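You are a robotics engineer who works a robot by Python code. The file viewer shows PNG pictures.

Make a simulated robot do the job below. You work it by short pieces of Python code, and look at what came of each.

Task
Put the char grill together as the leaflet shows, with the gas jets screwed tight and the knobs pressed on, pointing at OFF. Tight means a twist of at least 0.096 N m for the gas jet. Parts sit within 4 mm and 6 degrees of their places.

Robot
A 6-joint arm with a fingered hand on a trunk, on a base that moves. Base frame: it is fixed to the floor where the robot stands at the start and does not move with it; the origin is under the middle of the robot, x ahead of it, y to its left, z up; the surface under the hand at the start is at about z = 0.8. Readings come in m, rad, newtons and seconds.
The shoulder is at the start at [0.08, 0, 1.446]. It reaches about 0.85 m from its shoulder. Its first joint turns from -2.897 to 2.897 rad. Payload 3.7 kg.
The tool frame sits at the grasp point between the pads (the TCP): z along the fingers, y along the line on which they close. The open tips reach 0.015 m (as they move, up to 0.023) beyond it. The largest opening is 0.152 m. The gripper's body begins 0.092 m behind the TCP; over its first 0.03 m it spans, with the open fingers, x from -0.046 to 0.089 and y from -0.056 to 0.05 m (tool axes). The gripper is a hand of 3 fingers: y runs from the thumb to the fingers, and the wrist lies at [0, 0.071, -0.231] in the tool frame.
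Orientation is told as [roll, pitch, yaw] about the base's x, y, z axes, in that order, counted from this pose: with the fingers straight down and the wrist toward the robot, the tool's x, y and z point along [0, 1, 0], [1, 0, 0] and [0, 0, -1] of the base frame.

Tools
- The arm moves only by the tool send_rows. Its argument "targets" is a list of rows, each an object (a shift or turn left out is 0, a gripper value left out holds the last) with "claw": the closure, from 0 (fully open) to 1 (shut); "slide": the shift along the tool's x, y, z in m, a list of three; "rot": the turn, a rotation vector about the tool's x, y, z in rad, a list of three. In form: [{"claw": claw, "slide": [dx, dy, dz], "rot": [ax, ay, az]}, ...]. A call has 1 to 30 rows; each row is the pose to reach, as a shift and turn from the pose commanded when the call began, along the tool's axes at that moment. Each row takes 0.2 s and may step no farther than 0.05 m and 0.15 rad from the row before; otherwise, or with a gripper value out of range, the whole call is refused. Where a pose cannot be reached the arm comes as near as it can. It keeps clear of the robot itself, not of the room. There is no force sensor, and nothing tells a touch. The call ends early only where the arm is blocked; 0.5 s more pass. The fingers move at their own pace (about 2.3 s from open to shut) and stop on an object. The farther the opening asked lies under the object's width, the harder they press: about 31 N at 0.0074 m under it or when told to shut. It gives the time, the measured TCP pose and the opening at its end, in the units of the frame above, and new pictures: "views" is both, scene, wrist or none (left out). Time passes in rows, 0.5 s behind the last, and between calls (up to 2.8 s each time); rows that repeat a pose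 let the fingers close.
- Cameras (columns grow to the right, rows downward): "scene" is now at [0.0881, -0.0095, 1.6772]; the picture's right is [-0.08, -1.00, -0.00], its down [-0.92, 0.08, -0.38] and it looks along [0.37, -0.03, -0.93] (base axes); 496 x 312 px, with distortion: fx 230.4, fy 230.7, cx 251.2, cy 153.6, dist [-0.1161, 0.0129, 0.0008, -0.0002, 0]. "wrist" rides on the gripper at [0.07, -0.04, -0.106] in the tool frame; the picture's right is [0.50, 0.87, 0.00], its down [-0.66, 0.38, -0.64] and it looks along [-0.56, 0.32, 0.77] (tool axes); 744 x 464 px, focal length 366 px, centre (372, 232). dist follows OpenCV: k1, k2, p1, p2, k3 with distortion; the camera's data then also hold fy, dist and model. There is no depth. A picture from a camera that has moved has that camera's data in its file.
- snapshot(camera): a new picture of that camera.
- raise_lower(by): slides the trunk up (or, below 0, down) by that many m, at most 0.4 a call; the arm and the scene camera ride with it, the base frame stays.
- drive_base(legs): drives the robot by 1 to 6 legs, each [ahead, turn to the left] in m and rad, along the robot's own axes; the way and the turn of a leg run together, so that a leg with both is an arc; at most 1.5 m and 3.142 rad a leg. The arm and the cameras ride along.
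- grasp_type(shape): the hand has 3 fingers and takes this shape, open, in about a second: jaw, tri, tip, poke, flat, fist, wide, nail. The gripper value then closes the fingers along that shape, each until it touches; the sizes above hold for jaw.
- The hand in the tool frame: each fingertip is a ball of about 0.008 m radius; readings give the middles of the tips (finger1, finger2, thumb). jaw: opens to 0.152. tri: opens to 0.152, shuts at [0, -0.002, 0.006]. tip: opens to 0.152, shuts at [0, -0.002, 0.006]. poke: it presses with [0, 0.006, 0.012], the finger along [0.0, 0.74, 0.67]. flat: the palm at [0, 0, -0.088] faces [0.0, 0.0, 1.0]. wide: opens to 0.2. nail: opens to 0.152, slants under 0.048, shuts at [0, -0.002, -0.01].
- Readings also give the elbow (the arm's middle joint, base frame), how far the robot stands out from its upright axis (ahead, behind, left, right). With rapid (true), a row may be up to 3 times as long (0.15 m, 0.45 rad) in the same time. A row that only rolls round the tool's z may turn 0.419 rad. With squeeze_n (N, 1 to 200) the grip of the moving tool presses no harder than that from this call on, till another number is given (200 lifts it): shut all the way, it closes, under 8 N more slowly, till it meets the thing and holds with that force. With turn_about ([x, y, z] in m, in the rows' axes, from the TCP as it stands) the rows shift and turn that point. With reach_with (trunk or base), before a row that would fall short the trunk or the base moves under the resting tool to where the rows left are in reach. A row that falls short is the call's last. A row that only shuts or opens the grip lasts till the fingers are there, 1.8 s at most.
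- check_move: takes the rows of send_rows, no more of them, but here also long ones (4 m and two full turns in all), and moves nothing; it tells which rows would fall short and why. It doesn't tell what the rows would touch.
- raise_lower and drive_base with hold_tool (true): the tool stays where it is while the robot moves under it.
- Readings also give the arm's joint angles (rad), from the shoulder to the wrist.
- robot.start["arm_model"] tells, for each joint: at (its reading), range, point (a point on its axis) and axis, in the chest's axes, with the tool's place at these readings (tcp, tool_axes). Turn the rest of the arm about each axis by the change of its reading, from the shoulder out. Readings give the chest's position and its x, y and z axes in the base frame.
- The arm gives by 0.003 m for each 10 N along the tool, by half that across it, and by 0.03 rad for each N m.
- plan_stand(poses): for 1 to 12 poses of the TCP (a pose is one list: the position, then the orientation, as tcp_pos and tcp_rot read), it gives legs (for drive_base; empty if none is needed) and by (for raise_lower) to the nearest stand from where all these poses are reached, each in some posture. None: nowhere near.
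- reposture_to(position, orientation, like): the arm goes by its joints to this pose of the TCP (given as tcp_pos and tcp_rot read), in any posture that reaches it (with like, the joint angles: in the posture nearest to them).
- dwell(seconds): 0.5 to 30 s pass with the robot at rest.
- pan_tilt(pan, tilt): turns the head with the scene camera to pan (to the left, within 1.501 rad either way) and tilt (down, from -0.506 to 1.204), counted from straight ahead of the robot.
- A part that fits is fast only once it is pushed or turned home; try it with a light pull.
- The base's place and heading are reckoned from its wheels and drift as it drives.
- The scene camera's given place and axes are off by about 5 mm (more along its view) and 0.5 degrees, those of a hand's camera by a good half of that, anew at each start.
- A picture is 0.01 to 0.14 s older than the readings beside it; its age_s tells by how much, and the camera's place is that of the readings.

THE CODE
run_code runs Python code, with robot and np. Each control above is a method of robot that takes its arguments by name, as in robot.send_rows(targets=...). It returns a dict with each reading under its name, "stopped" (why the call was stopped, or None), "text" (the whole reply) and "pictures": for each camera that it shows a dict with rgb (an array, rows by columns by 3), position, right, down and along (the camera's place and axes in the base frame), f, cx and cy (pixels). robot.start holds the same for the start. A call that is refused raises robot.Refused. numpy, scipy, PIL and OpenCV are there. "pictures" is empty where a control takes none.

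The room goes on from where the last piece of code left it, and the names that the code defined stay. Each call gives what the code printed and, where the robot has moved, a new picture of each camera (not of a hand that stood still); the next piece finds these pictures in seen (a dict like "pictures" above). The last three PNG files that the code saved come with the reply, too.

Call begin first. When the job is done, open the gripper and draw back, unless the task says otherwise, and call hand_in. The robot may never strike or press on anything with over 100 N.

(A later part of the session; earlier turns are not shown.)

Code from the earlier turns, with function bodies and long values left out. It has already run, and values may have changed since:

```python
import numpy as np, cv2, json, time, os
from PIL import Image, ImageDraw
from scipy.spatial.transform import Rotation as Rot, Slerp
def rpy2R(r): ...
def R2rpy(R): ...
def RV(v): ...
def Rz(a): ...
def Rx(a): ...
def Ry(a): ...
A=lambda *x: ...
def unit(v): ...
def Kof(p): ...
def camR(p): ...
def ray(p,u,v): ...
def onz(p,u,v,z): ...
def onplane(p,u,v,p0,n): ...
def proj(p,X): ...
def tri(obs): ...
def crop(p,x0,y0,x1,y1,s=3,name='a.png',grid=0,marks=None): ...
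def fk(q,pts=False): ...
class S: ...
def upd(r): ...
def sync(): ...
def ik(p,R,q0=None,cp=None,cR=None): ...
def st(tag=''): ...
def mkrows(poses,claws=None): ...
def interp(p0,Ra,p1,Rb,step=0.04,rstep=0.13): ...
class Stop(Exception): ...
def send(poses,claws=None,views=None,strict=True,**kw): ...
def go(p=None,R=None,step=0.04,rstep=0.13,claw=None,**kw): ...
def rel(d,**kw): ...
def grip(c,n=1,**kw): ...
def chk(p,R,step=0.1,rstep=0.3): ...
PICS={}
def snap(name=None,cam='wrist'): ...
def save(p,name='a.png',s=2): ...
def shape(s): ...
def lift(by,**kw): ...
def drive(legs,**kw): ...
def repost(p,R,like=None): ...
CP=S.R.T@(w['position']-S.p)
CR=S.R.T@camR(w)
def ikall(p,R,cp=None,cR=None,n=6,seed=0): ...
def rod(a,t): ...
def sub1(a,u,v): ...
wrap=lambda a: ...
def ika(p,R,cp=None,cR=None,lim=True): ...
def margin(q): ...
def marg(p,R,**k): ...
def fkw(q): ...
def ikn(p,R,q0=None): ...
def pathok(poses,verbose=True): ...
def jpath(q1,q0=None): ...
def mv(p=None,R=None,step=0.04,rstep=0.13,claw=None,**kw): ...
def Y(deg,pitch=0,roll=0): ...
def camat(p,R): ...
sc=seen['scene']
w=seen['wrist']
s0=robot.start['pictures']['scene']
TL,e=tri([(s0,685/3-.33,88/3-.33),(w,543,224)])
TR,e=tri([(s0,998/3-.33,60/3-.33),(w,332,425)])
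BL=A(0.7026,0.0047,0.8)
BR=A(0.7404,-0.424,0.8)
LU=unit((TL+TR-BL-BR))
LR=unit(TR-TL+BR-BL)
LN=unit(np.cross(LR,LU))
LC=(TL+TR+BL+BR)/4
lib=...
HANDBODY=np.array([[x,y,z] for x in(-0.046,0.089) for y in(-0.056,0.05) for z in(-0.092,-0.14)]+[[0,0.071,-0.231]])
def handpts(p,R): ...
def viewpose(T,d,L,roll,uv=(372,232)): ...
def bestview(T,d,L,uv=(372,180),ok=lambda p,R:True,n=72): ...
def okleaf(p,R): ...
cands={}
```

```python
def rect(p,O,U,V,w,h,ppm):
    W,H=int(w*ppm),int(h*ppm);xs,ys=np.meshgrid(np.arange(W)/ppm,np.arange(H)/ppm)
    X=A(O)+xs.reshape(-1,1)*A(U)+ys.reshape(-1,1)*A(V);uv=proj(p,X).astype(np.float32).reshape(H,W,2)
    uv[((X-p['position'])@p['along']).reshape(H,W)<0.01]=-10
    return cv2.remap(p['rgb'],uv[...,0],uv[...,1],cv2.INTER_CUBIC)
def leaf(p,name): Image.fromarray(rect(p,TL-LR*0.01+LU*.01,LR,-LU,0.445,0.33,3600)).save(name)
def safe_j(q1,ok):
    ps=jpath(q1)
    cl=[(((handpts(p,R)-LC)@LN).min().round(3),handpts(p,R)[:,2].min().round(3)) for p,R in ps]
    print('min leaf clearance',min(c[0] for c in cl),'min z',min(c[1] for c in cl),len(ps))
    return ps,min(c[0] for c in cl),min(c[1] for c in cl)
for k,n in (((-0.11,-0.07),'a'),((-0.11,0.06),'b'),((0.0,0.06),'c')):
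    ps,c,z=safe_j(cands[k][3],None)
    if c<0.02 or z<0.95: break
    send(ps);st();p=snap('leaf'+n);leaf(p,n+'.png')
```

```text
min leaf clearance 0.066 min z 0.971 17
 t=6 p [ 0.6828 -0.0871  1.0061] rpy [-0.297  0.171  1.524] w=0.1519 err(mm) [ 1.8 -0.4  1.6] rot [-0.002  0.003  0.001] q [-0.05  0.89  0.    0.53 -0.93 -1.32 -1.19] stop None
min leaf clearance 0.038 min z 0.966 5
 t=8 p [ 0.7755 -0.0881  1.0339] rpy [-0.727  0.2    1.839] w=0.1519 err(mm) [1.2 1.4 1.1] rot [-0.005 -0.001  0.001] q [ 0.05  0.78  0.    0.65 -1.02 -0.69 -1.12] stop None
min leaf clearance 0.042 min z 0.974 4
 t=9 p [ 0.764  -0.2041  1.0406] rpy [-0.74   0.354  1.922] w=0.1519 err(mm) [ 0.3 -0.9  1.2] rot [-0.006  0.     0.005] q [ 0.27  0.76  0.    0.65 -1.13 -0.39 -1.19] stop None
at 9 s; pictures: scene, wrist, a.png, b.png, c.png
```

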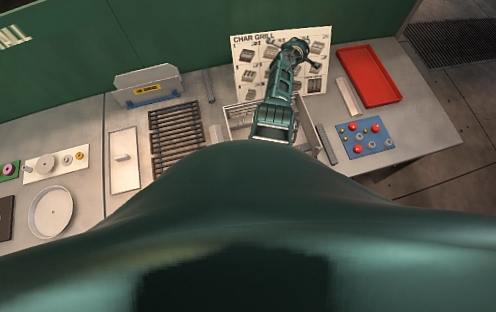

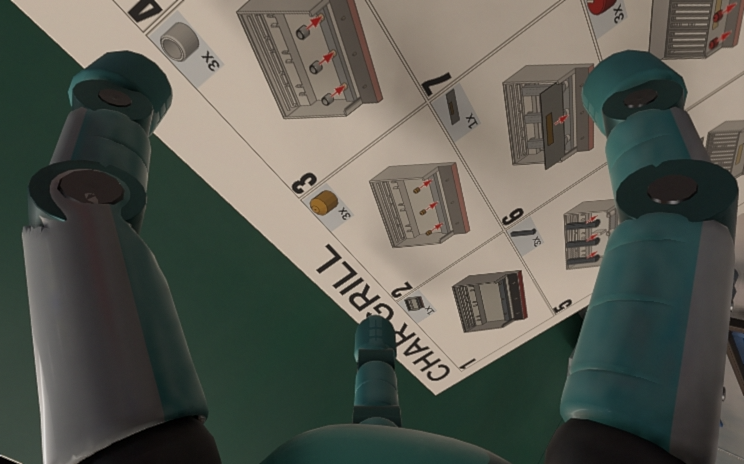

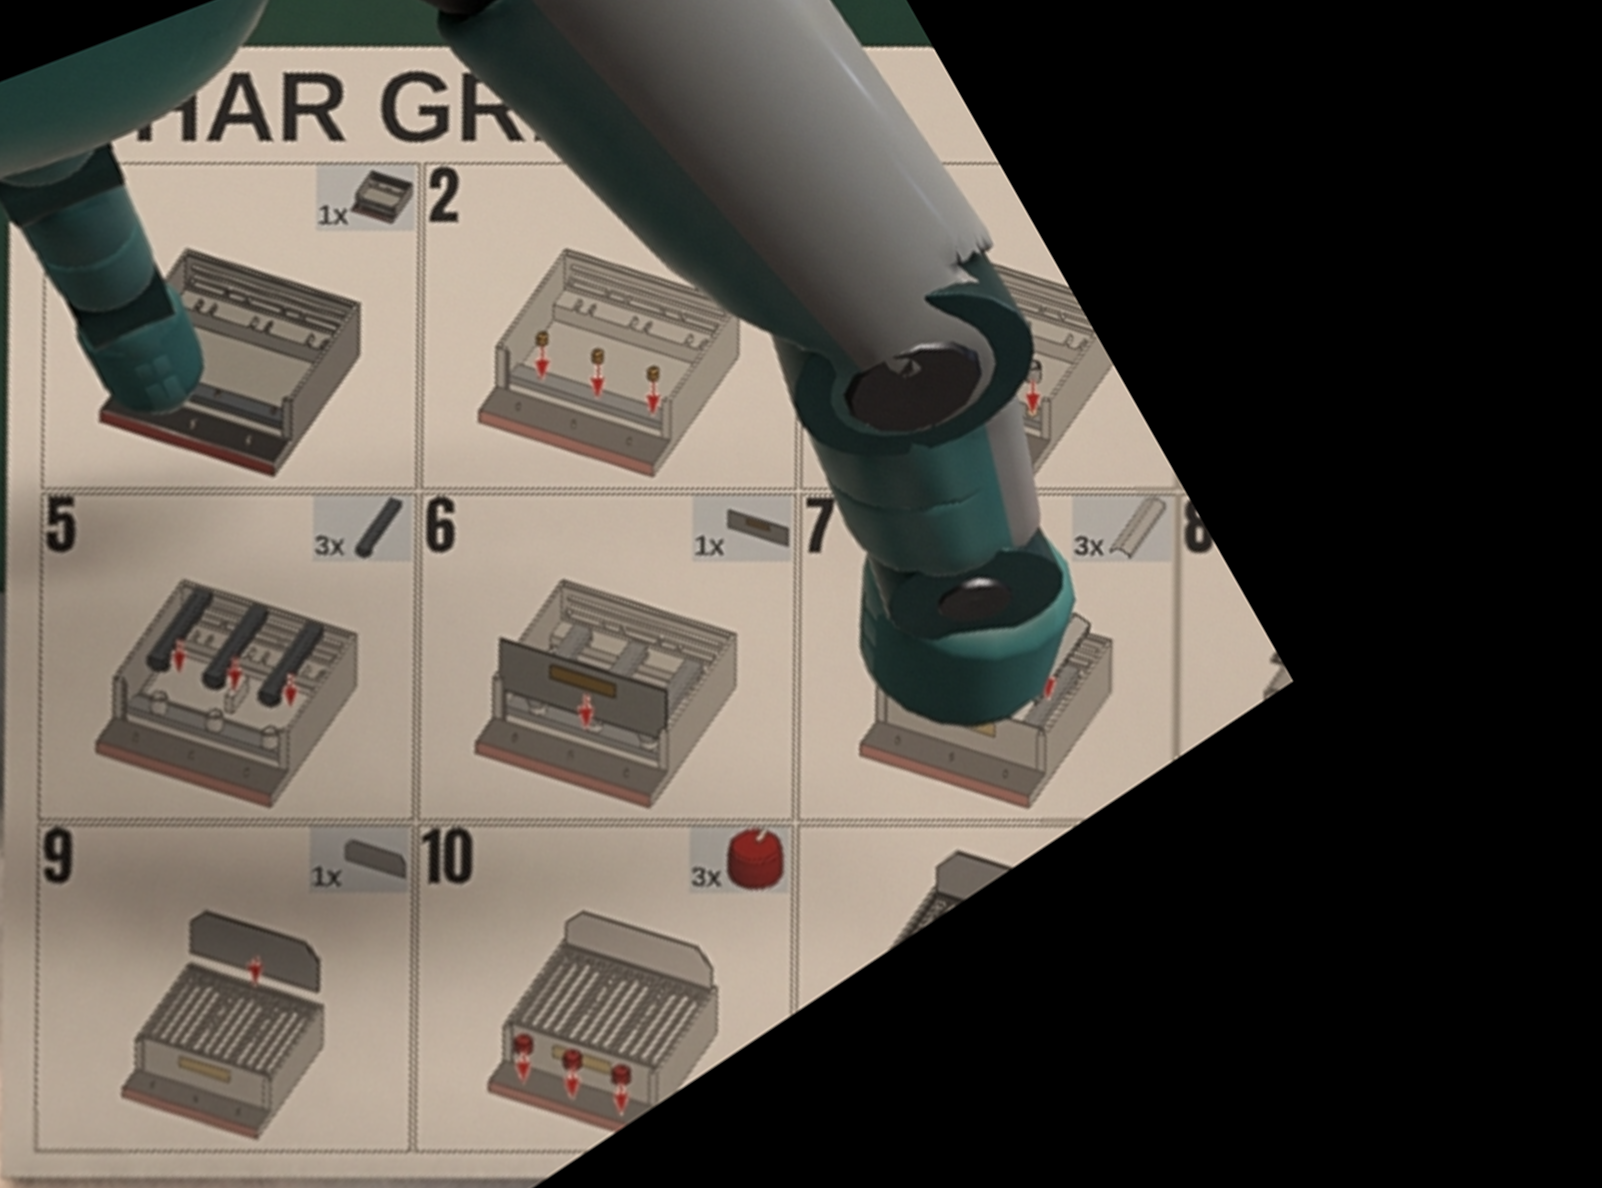

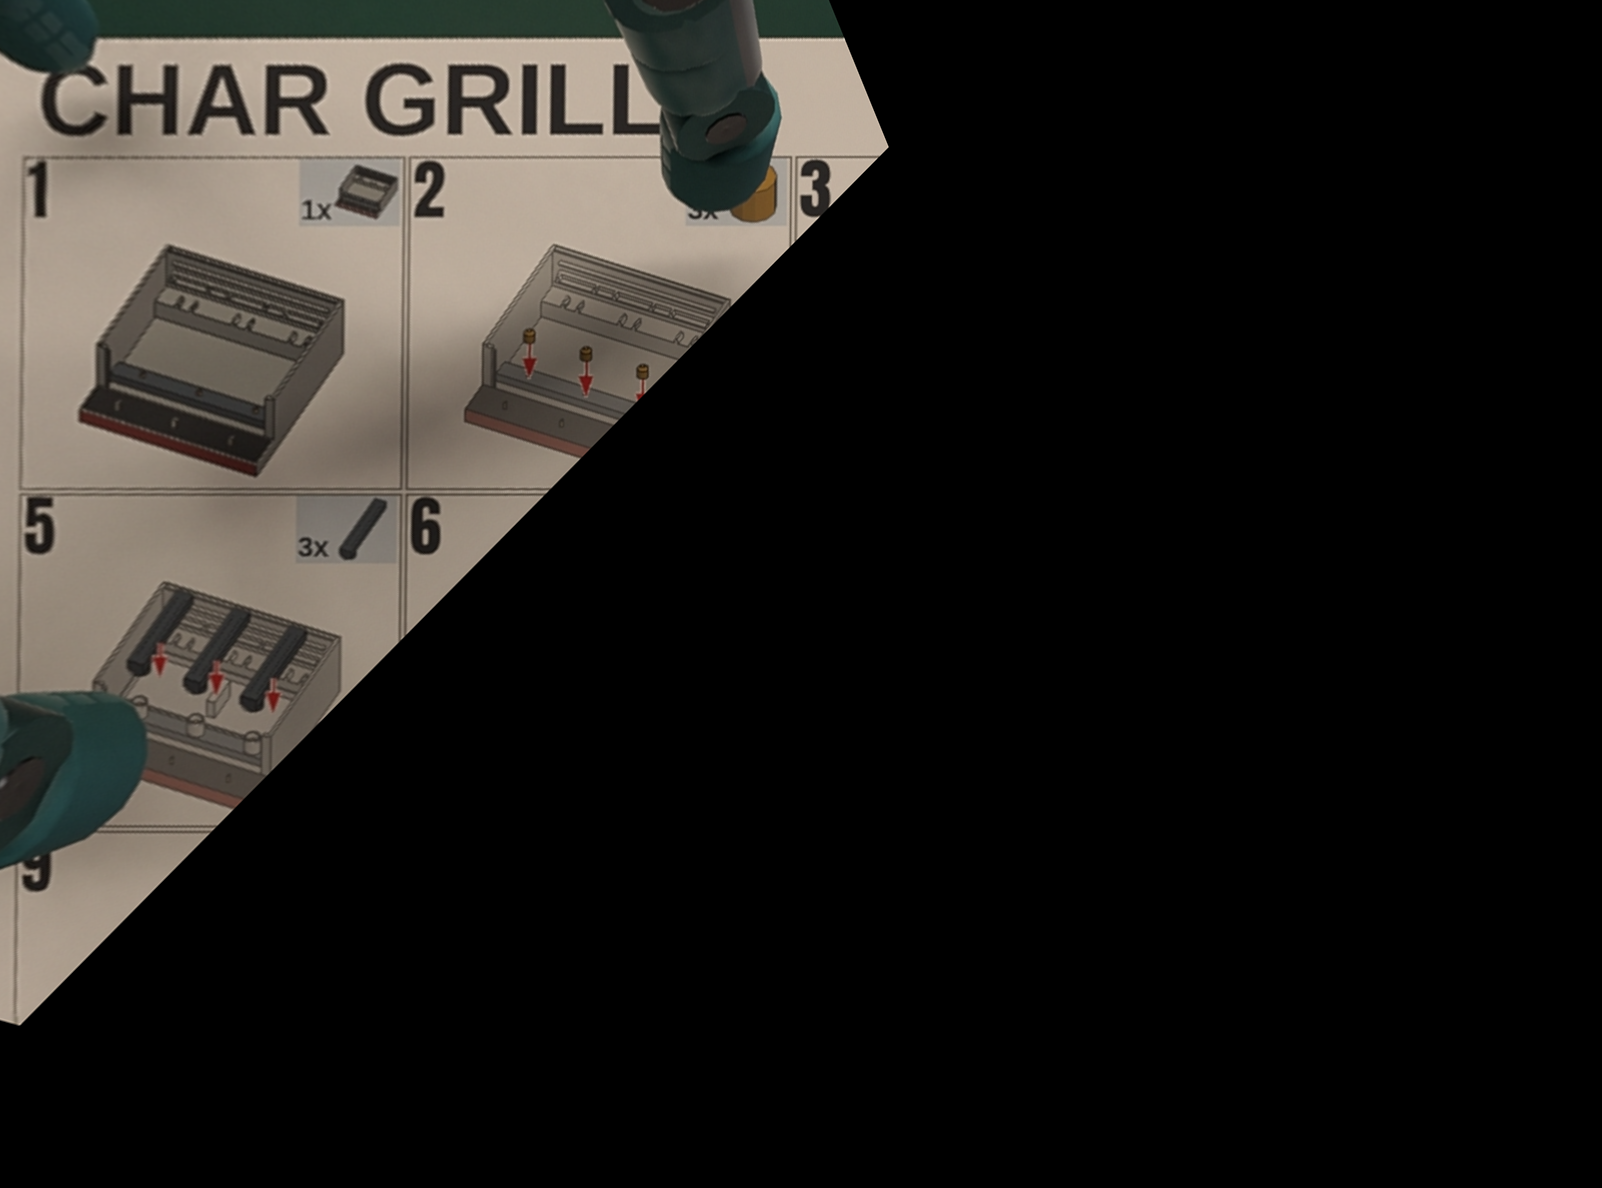

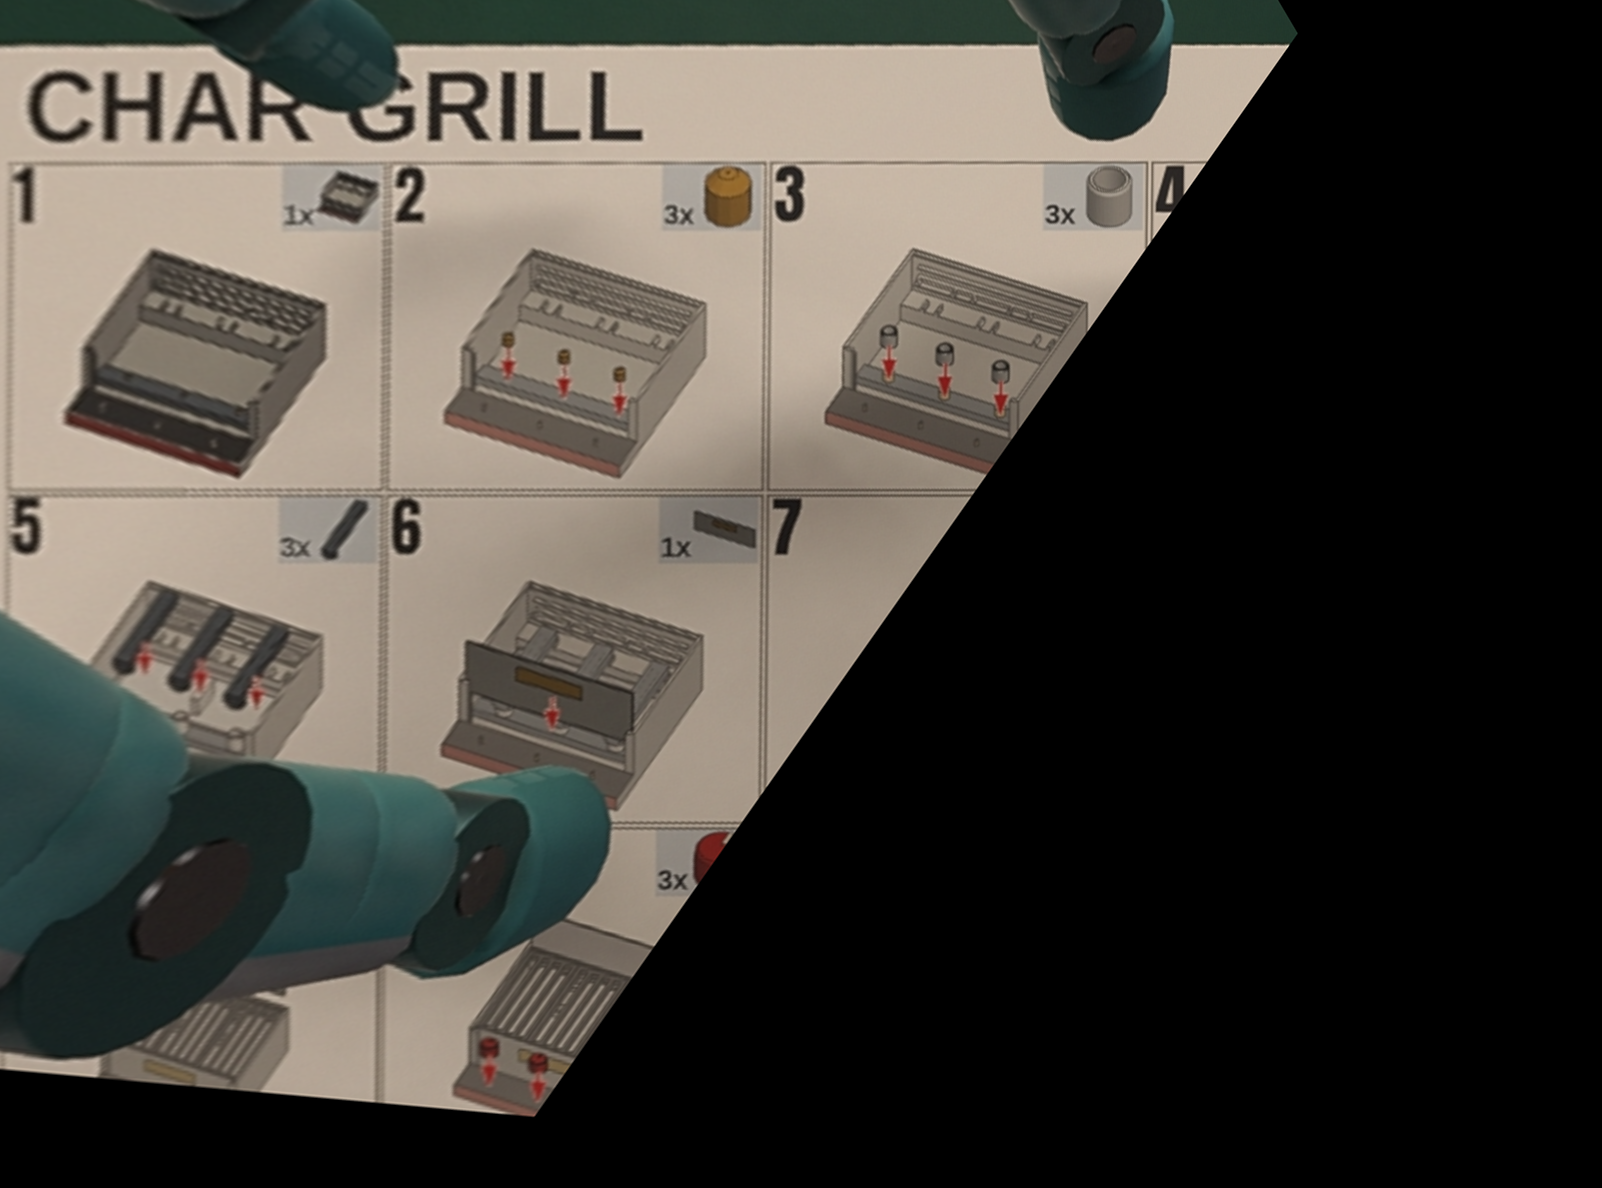

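```python
def leafR(p,name): Image.fromarray(rect(p,TL+LR*0.2-LU*.02,LR,-LU,0.235,0.30,4400)).save(name)
qs={'d':A(0.50,0.80,0,0.55,-1.13,-0.40,-1.19),'e':A(0.36,0.92,0,0.35,-0.95,-1.15,-1.2),'f':A(0.52,0.88,0,0.3,-1.05,-1.05,-1.3)}
for n,q in qs.items():
    ps,c,z=safe_j(q,None)
    if c<0.02 or z<0.93: print('skip',n);continue
    send(ps);st();p=snap('leaf'+n);leafR(p,n+'.png')
```

```text
min leaf clearance 0.068 min z 0.963 5
 t=11 p [ 0.6937 -0.348   1.0259] rpy [-0.694  0.318  1.702] w=0.1519 err(mm) [-1.2 -0.4  1.4] rot [-0.    -0.005  0.003] q [ 0.5   0.78  0.    0.61 -1.08 -0.41 -1.24] stop None
min leaf clearance 0.107 min z 0.945 6
 t=12 p [ 0.6001 -0.3035  0.98  ] rpy [-0.25   0.168  1.268] w=0.1519 err(mm) [0.5 0.3 2.6] rot [-0.002 -0.002 -0.001] q [ 0.35  0.88  0.    0.46 -0.94 -1.19 -1.24] stop None
min leaf clearance 0.147 min z 0.924 3
skip f
at 12 s; pictures: scene, wrist, d.png, e.png
```

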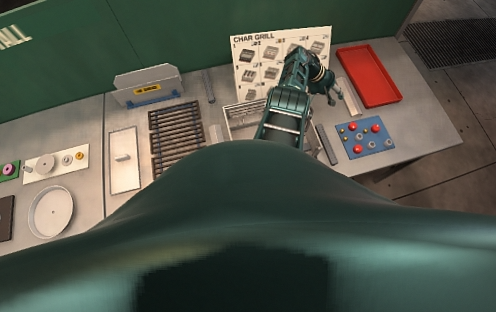

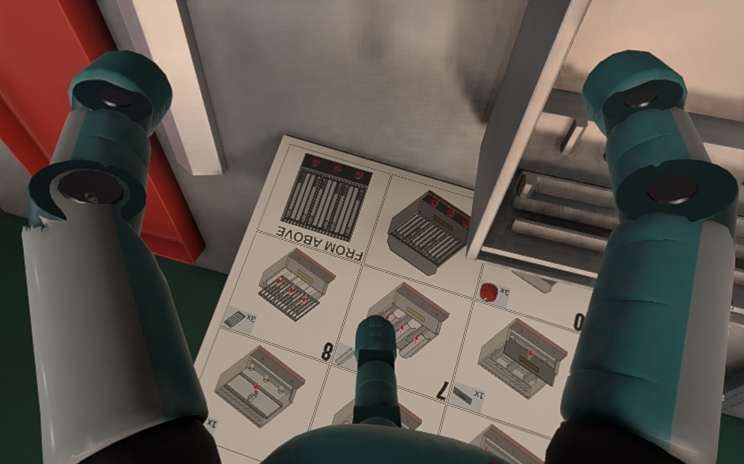

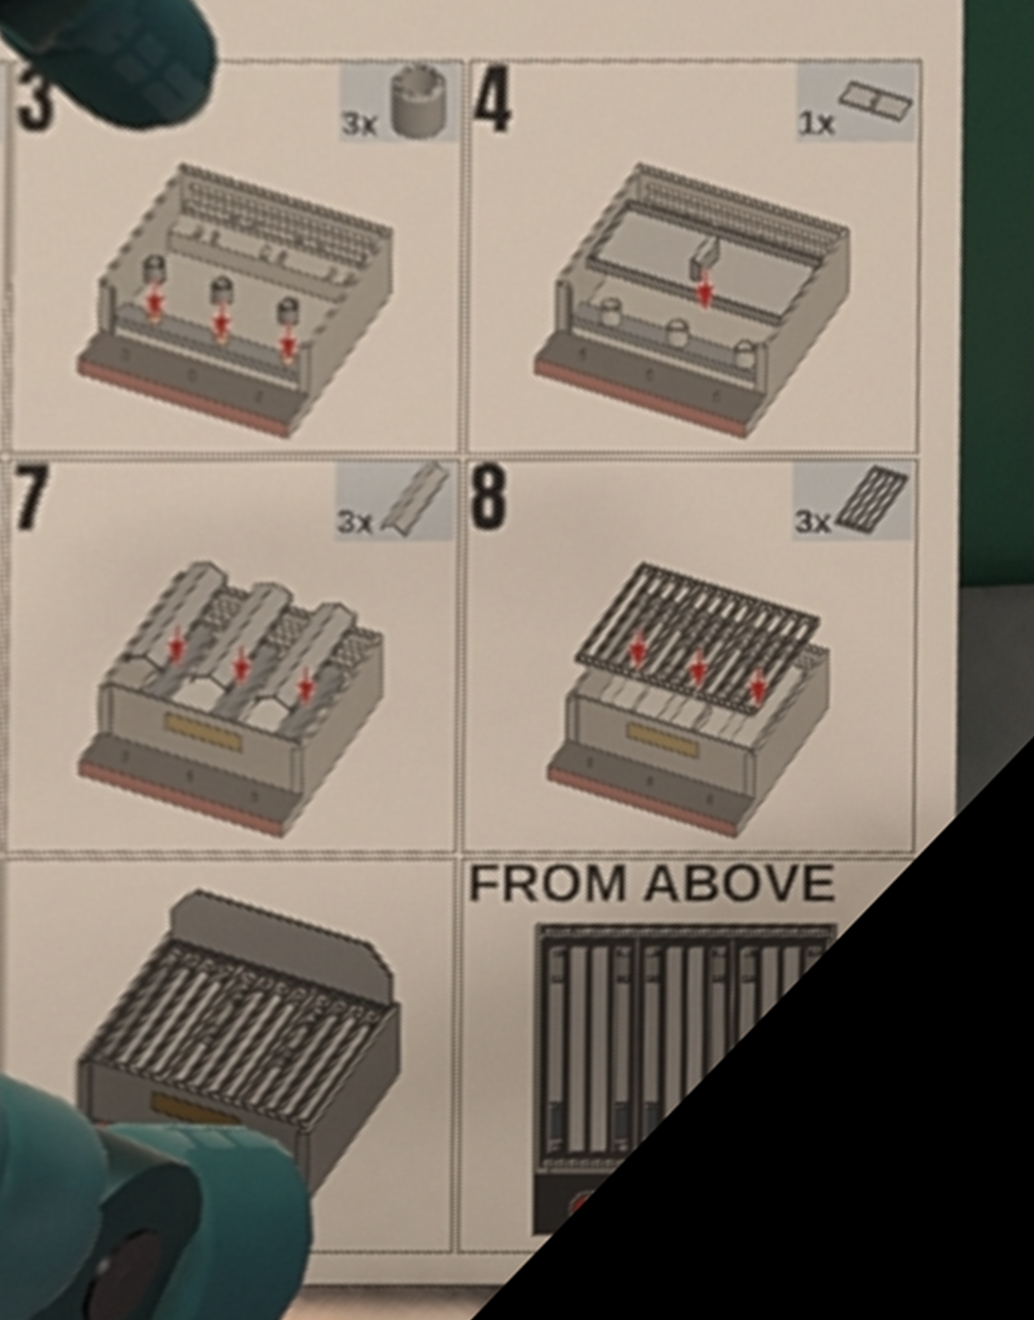

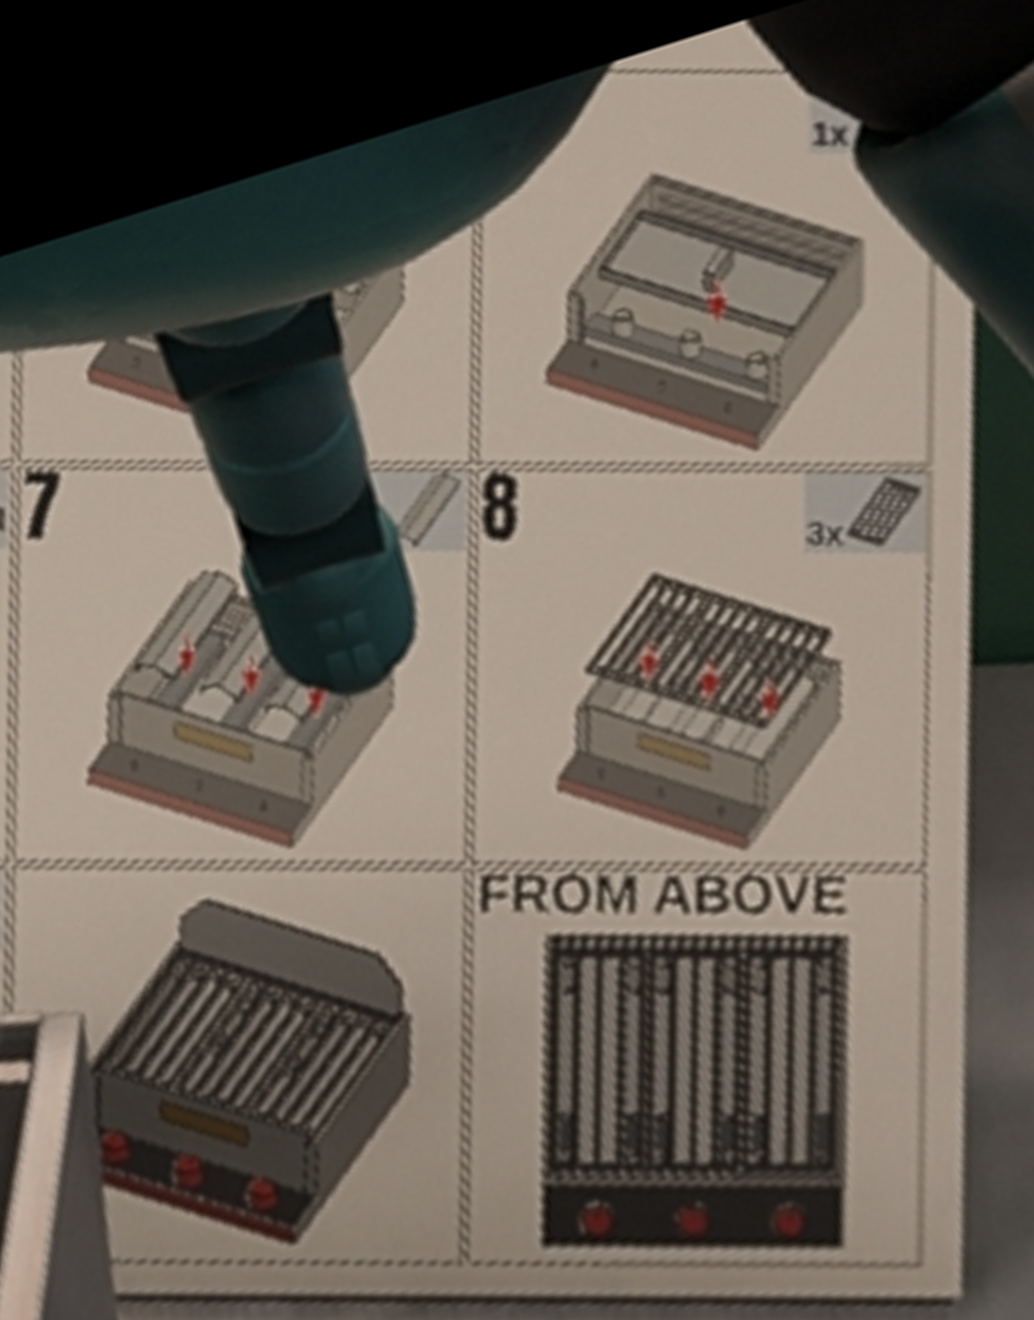

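```python
def okz(zmin):
    return lambda p,R: handpts(p,R)[:,2].min()>zmin and ((handpts(p,R)-LC)@LN).min()>0.04
def findview(T,L,dirs,uv=(372,170),zmin=0.97,near=0.05):
    best=[]
    for d in dirs:
        for x in bestview(T,d,L,uv,ok=okz(zmin),n=48):
            if x[0]>0.08 and abs(x[3][4])<1.7: best.append((min(x[0],0.3)-near*np.abs(x[3]-S.q).sum(),x))
        if best: break
    return max(best,key=lambda x:x[0])[1] if best else None
def view(T,L,dirs,name,uv=(372,170),zmin=0.97,pz=0.945):
    x=findview(T,L,dirs,uv,zmin)
    if x is None: print('no view',name);return None
    ps,c,z=safe_j(x[3],None)
    if c<0.02 or z<min(pz,handpts(S.p,S.R)[:,2].min()-0.002): print('unsafe path',name);return None
    send(ps);st();return snap(name)
rel([0,0,0.04]);
p=view([0.5,-0.16,0.82],0.42,[A(0,0,-1),A(0.2,0,-1),A(0.4,0,-1)],'g1');save(p,'a.png')
```

```text
min leaf clearance 0.155 min z 1.0 9
 t=16 p [ 0.5058 -0.1456  1.1066] rpy [0.478 0.261 2.157] w=0.1519 err(mm) [-1.   0.3 -0.1] rot [-0.005  0.002  0.001] q [-0.04  0.52  0.    1.54 -1.05 -1.69 -2.59] stop None
at 16 s; pictures: scene, wrist, a.png
```

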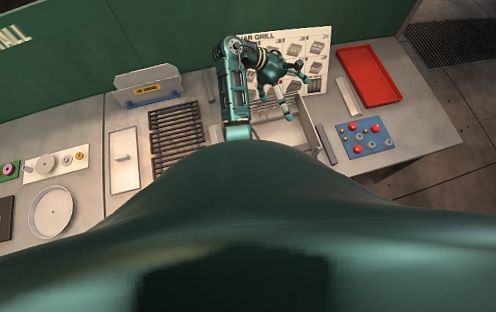

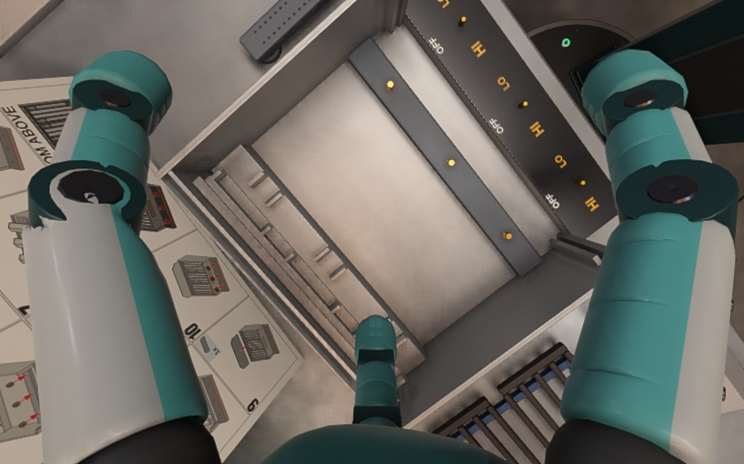

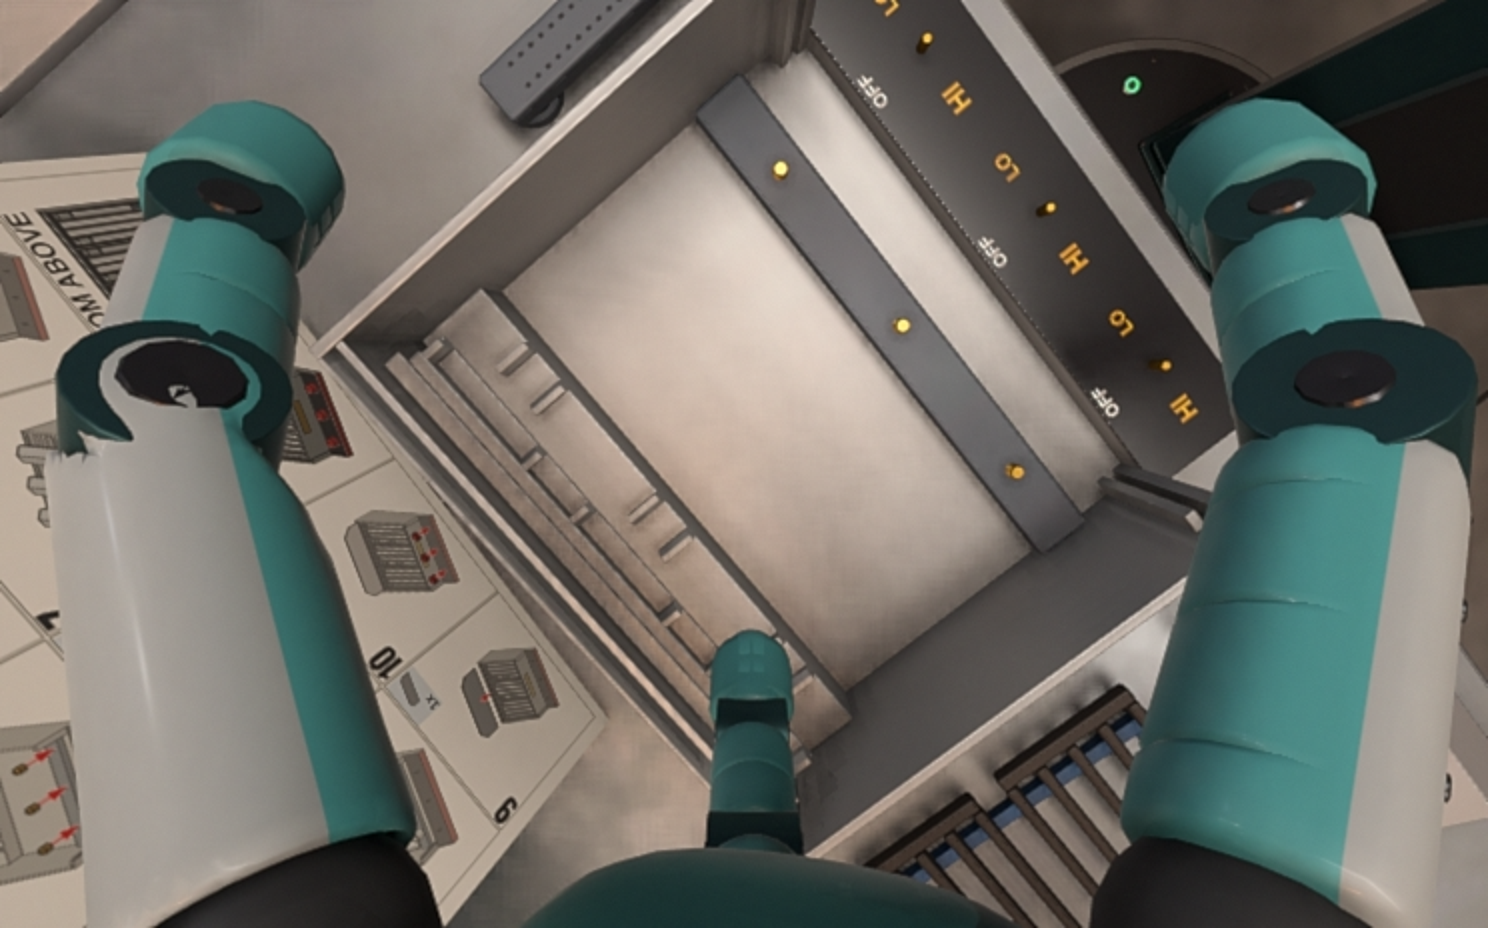

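```python
p=view([0.45,-0.16,0.83],0.36,[A(0.15,0.35,-1),A(0.3,0.3,-1)],'g2',zmin=0.99);
if p: save(p,'a.png')
p=view([0.45,-0.16,0.83],0.36,[A(0.1,-0.35,-1),A(0.3,-0.3,-1)],'g3',zmin=0.99);
if p: save(p,'b.png')
p=view([0.45,-0.16,0.83],0.36,[A(-0.45,0,-1),A(-0.3,0,-1)],'g4',zmin=0.99);
if p: save(p,'c.png')
```

```text
min leaf clearance 0.284 min z 1.026 4
 t=17 p [ 0.4278 -0.2219  1.0471] rpy [0.211 0.002 1.93 ] w=0.1519 err(mm) [ 0.6  0.6 -0.2] rot [-0.002 -0.006 -0.   ] q [ 0.36  0.36  0.    1.76 -0.64 -1.7  -2.59] stop None
min leaf clearance 0.259 min z 0.993 33
 t=24 p [ 0.4132 -0.0897  1.0432] rpy [ 0.65  -0.043 -1.803] w=0.1519 err(mm) [-0.3  0.1  0.1] rot [ 0.002 -0.004 -0.   ] q [ 0.57 -0.18  0.    2.26  0.83 -1.68  1.25] stop None
min leaf clearance 0.23 min z 0.987 6
 t=26 p [ 0.5314 -0.1577  1.0448] rpy [ 0.146 -0.016 -2.269] w=0.1519 err(mm) [2.7 0.3 1.6] rot [-0.007  0.001  0.002] q [ 0.45  0.44  0.    1.62  0.63 -1.7   1.96] stop None
at 26 s; pictures: scene, wrist, a.png, b.png, c.png
```

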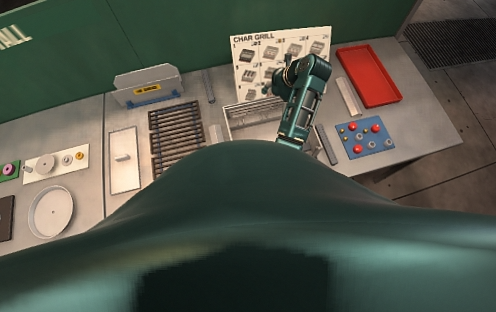

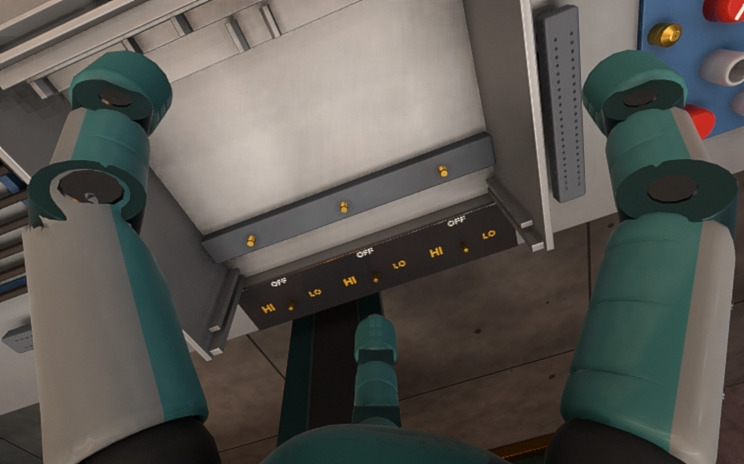

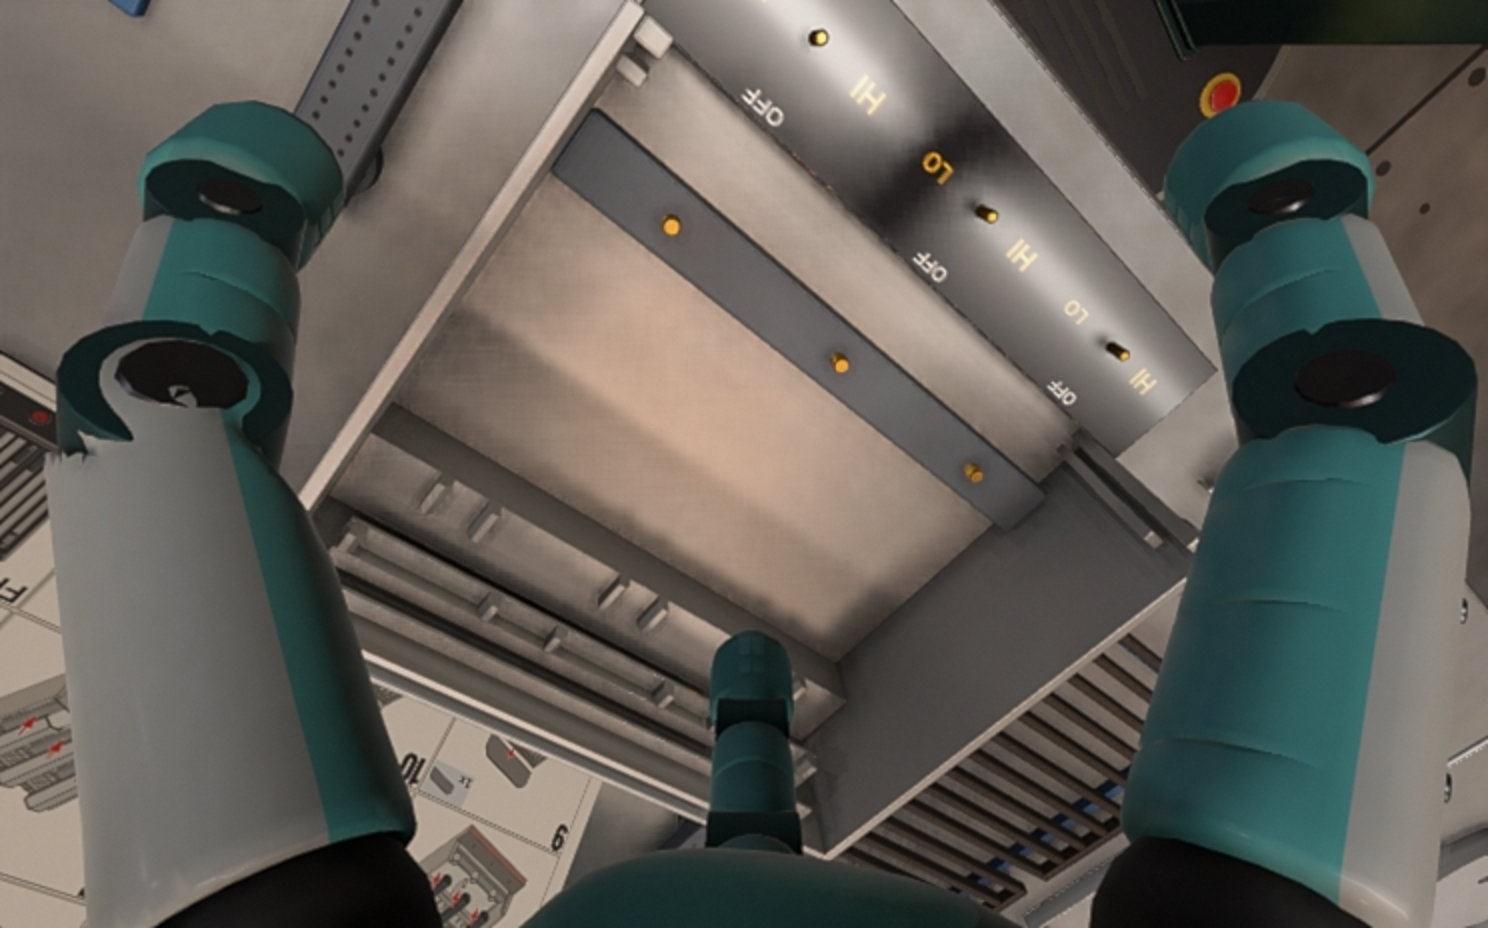

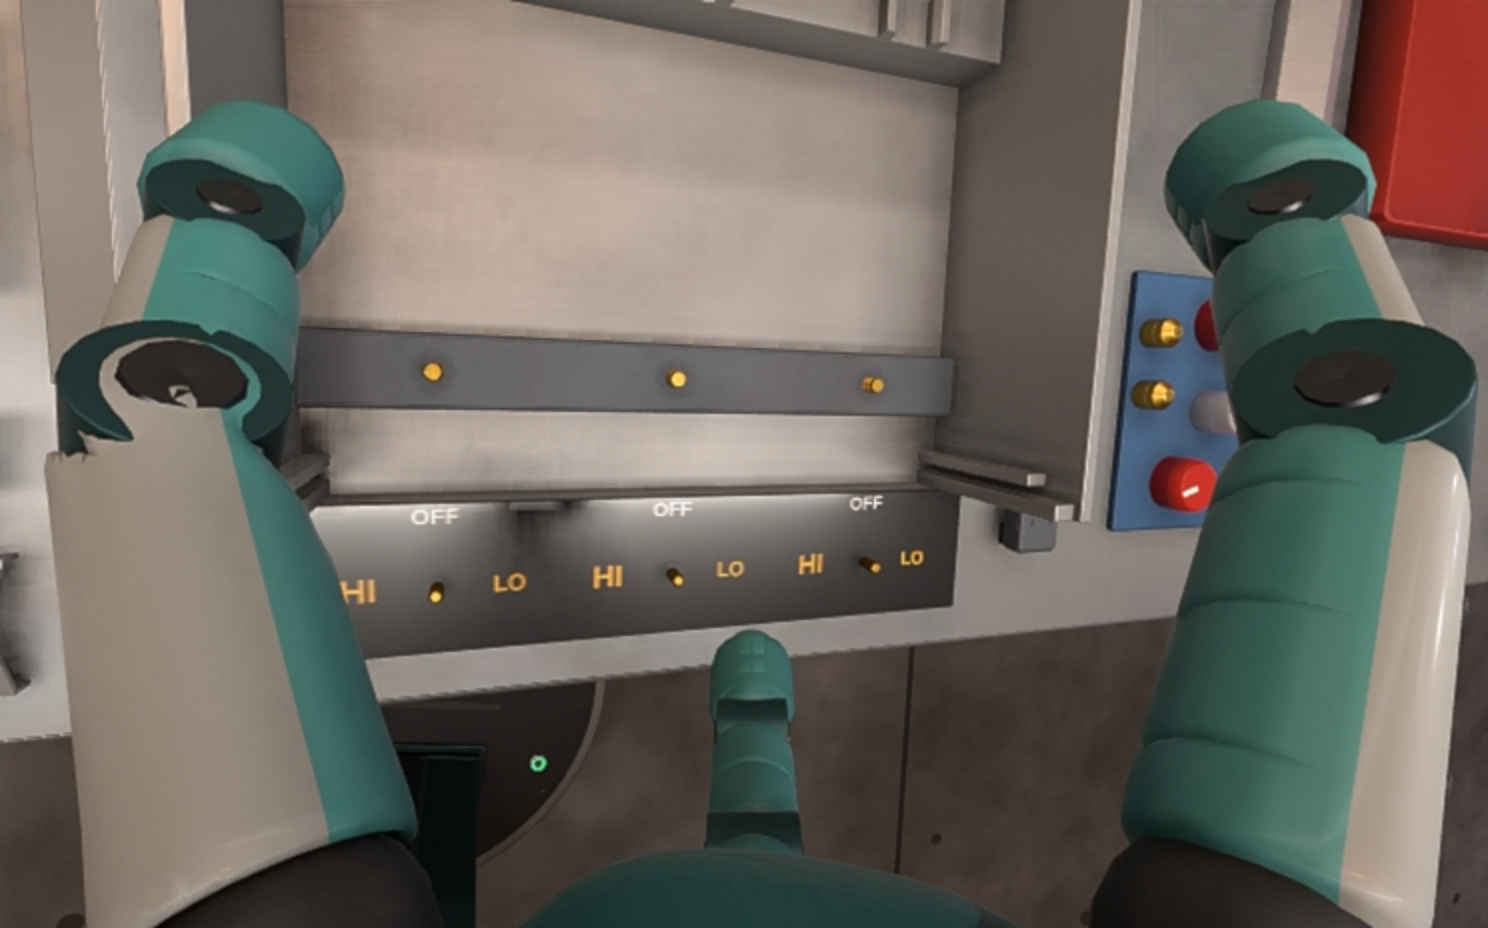

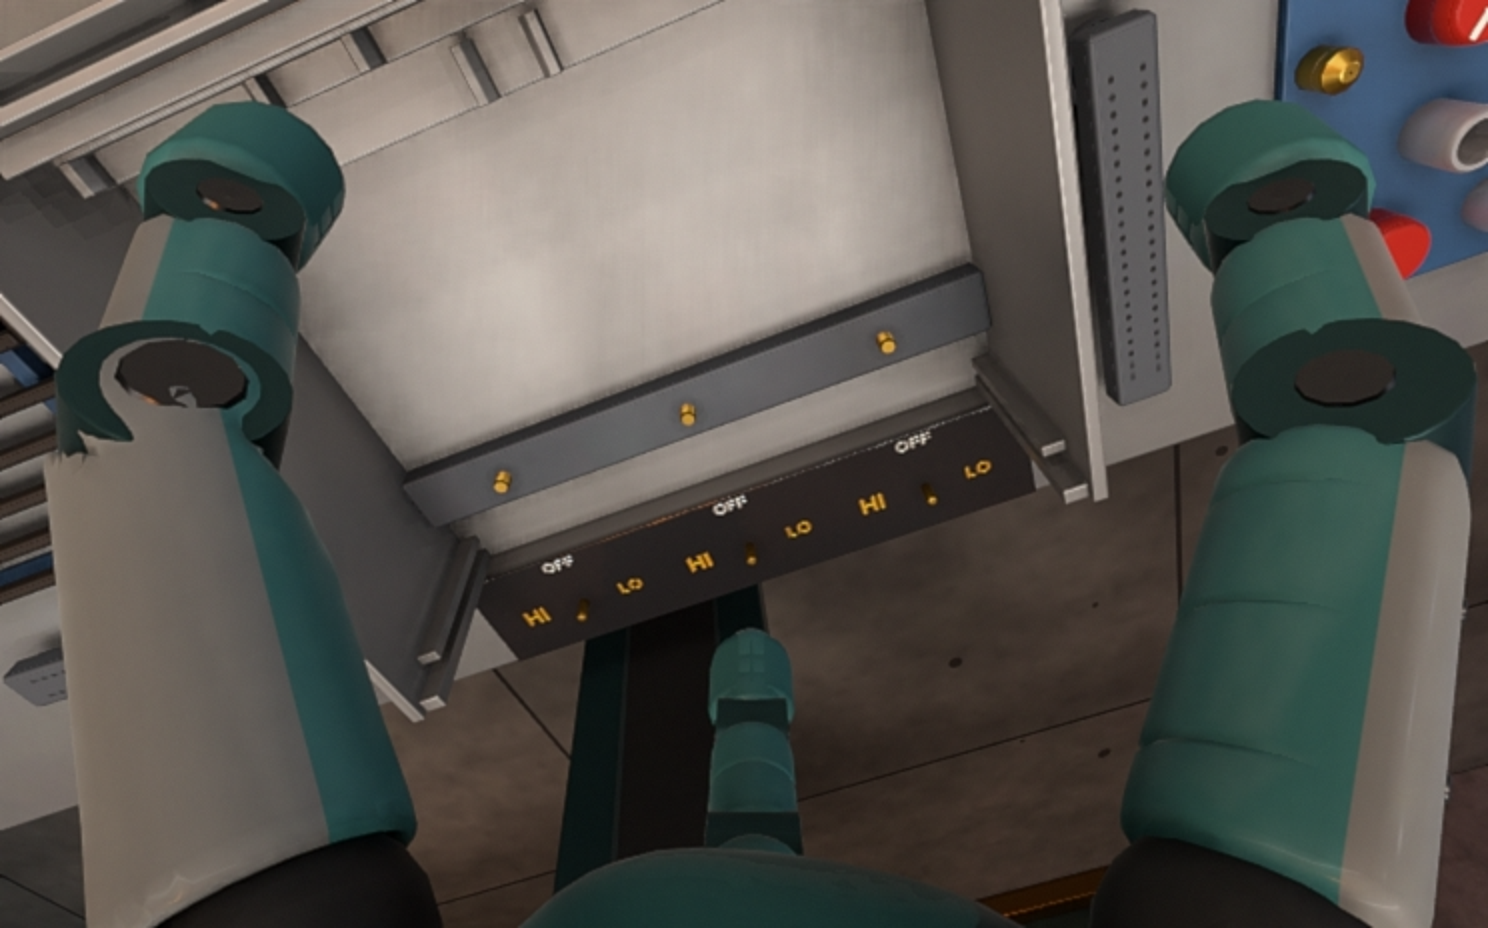

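```python
O2={'g1':dict(sR=(781,169),sM=(903,325),sL=(1017,471),kR=(927,38),kM=(1050,207),kL=(1166,365),oR=(871,92),oM=(992,252),oL=(1105,402),hR=(956,98),hM=(1073,259),hL=(1184,409),lM=(1006,167),lL=(1120,323)),
'g2':dict(sR=(672,226),sM=(841,365),sL=(977,474),kR=(820,38),kM=(991,216),kL=(1124,355),oR=(762,106),oM=(929,267),oL=(1061,392),hR=(867,96),hM=(1021,255),hL=(1142,381),lM=(937,168),lL=(1076,312)),
'g3':dict(sL=(433,371),sM=(678,379),sR=(877,385),kL=(435,596),kM=(678,580),kR=(875,568),oL=(434,517),oM=(672,509),oR=(866,503),hM=(607,577),hR=(810,564),lL=(509,582),lM=(730,569),lR=(911,558)),
'g4':dict(sL=(501,486),sM=(688,419),sR=(888,346),kL=(581,616),kM=(751,560),kR=(932,499),oL=(557,564),oM=(729,505),oR=(912,442),hL=(537,616),hM=(699,563),hR=(872,504),lL=(629,585),lM=(798,529),lR=(977,468))}
OBS={v:{k:(x/2-.25,y/2-.25) for k,(x,y) in d.items()} for v,d in O2.items()}
names=sorted({k for d in OBS.values() for k in d})
for k in names:
    X,e=tri([(PICS[v],*d[k]) for v,d in OBS.items() if k in d]);print(k,X,e)
for v in PICS:
    p=PICS[v]
    if 'tp' in p: print(v,p['tR'].T@(p['position']-p['tp']),Rot.from_matrix(CR.T@p['tR'].T@camR(p)).as_rotvec())
```

```text
hL [ 0.3119 -0.0105  0.8417] [[-1.8, 0.1], [0.0, -0.9], [-1.0, 1.4]]
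hM [ 0.3313 -0.1119  0.8454] [[-1.9, 0.3], [-1.7, 0.6], [-0.6, 2.4], [-0.5, 1.0]]
hR [ 0.3485 -0.2114  0.8461] [[-2.0, 1.0], [-2.5, 0.4], [-0.4, 2.4], [-0.8, 1.5]]
kL [ 0.3186 -0.0413  0.8563] [[-2.9, 0.7], [-1.6, 0.3], [-1.1, 3.1], [-0.2, 1.4]]
kM [ 0.3359 -0.1415  0.8573] [[-2.4, 0.8], [-2.1, 0.7], [-0.7, 2.9], [-0.3, 1.3]]
kR [ 0.3529 -0.241   0.8578] [[-2.3, 1.1], [-2.9, 0.5], [-0.6, 2.3], [-0.9, 1.8]]
lL [ 0.3243 -0.0699  0.8449] [[-2.2, 0.5], [-2.0, 0.4], [-1.0, 2.8], [-0.3, 1.3]]
lM [ 0.3414 -0.1696  0.8461] [[-1.9, 0.7], [-2.4, 0.5], [-0.6, 2.4], [-0.6, 1.4]]
lR [ 0.3602 -0.2699  0.8454] [[0.4, 0.3], [-0.4, -0.2]]
oL [ 0.3488 -0.0358  0.8439] [[-2.3, 0.4], [-1.1, 0.2], [-0.8, 2.4], [-0.3, 1.2]]
oM [ 0.3663 -0.1359  0.8452] [[-2.0, 0.5], [-1.7, 0.5], [-0.7, 2.3], [-0.5, 1.3]]
oR [ 0.3831 -0.2357  0.8453] [[-1.4, 0.4], [-2.7, 1.0], [-0.8, 2.2], [-0.7, 1.3]]
sL [ 0.4073 -0.0265  0.8469] [[-2.1, 0.5], [-1.8, 1.0], [-1.0, 4.0], [-0.2, 1.2]]
sM [ 0.4245 -0.1265  0.8485] [[-2.1, 0.4], [-1.9, 1.0], [-0.8, 3.2], [-0.7, 1.4]]
sR [ 0.4414 -0.226   0.8488] [[-2.0, 0.4], [-3.0, 1.4], [-1.1, 3.0], [-1.2, 1.8]]
leafa [ 0.0715 -0.0397 -0.1076] [ 0.0028  0.0007 -0.0014]
leafb [ 0.0698 -0.04   -0.108 ] [ 0.0016 -0.0003 -0.0011]
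leafc [ 0.0691 -0.0389 -0.1066] [ 0.0028 -0.0012 -0.0009]
leafd [ 0.0685 -0.0404 -0.1052] [ 0.0022  0.0001 -0.0004]
leafe [ 0.0709 -0.0389 -0.1055] [ 0.0035 -0.0005 -0.    ]
g1 [ 0.0692 -0.0401 -0.106 ] [ 0.0004 -0.0016 -0.0016]
g2 [ 0.0691 -0.0403 -0.1063] [ 0.0027 -0.0021  0.0026]
g3 [ 0.0716 -0.0404 -0.106 ] [ 0.0029 -0.0016 -0.0006]
g4 [ 0.0692 -0.0404 -0.1057] [ 0.0029 -0.0012  0.0017]
at 26 s; pictures: none, as the robot has not moved
```

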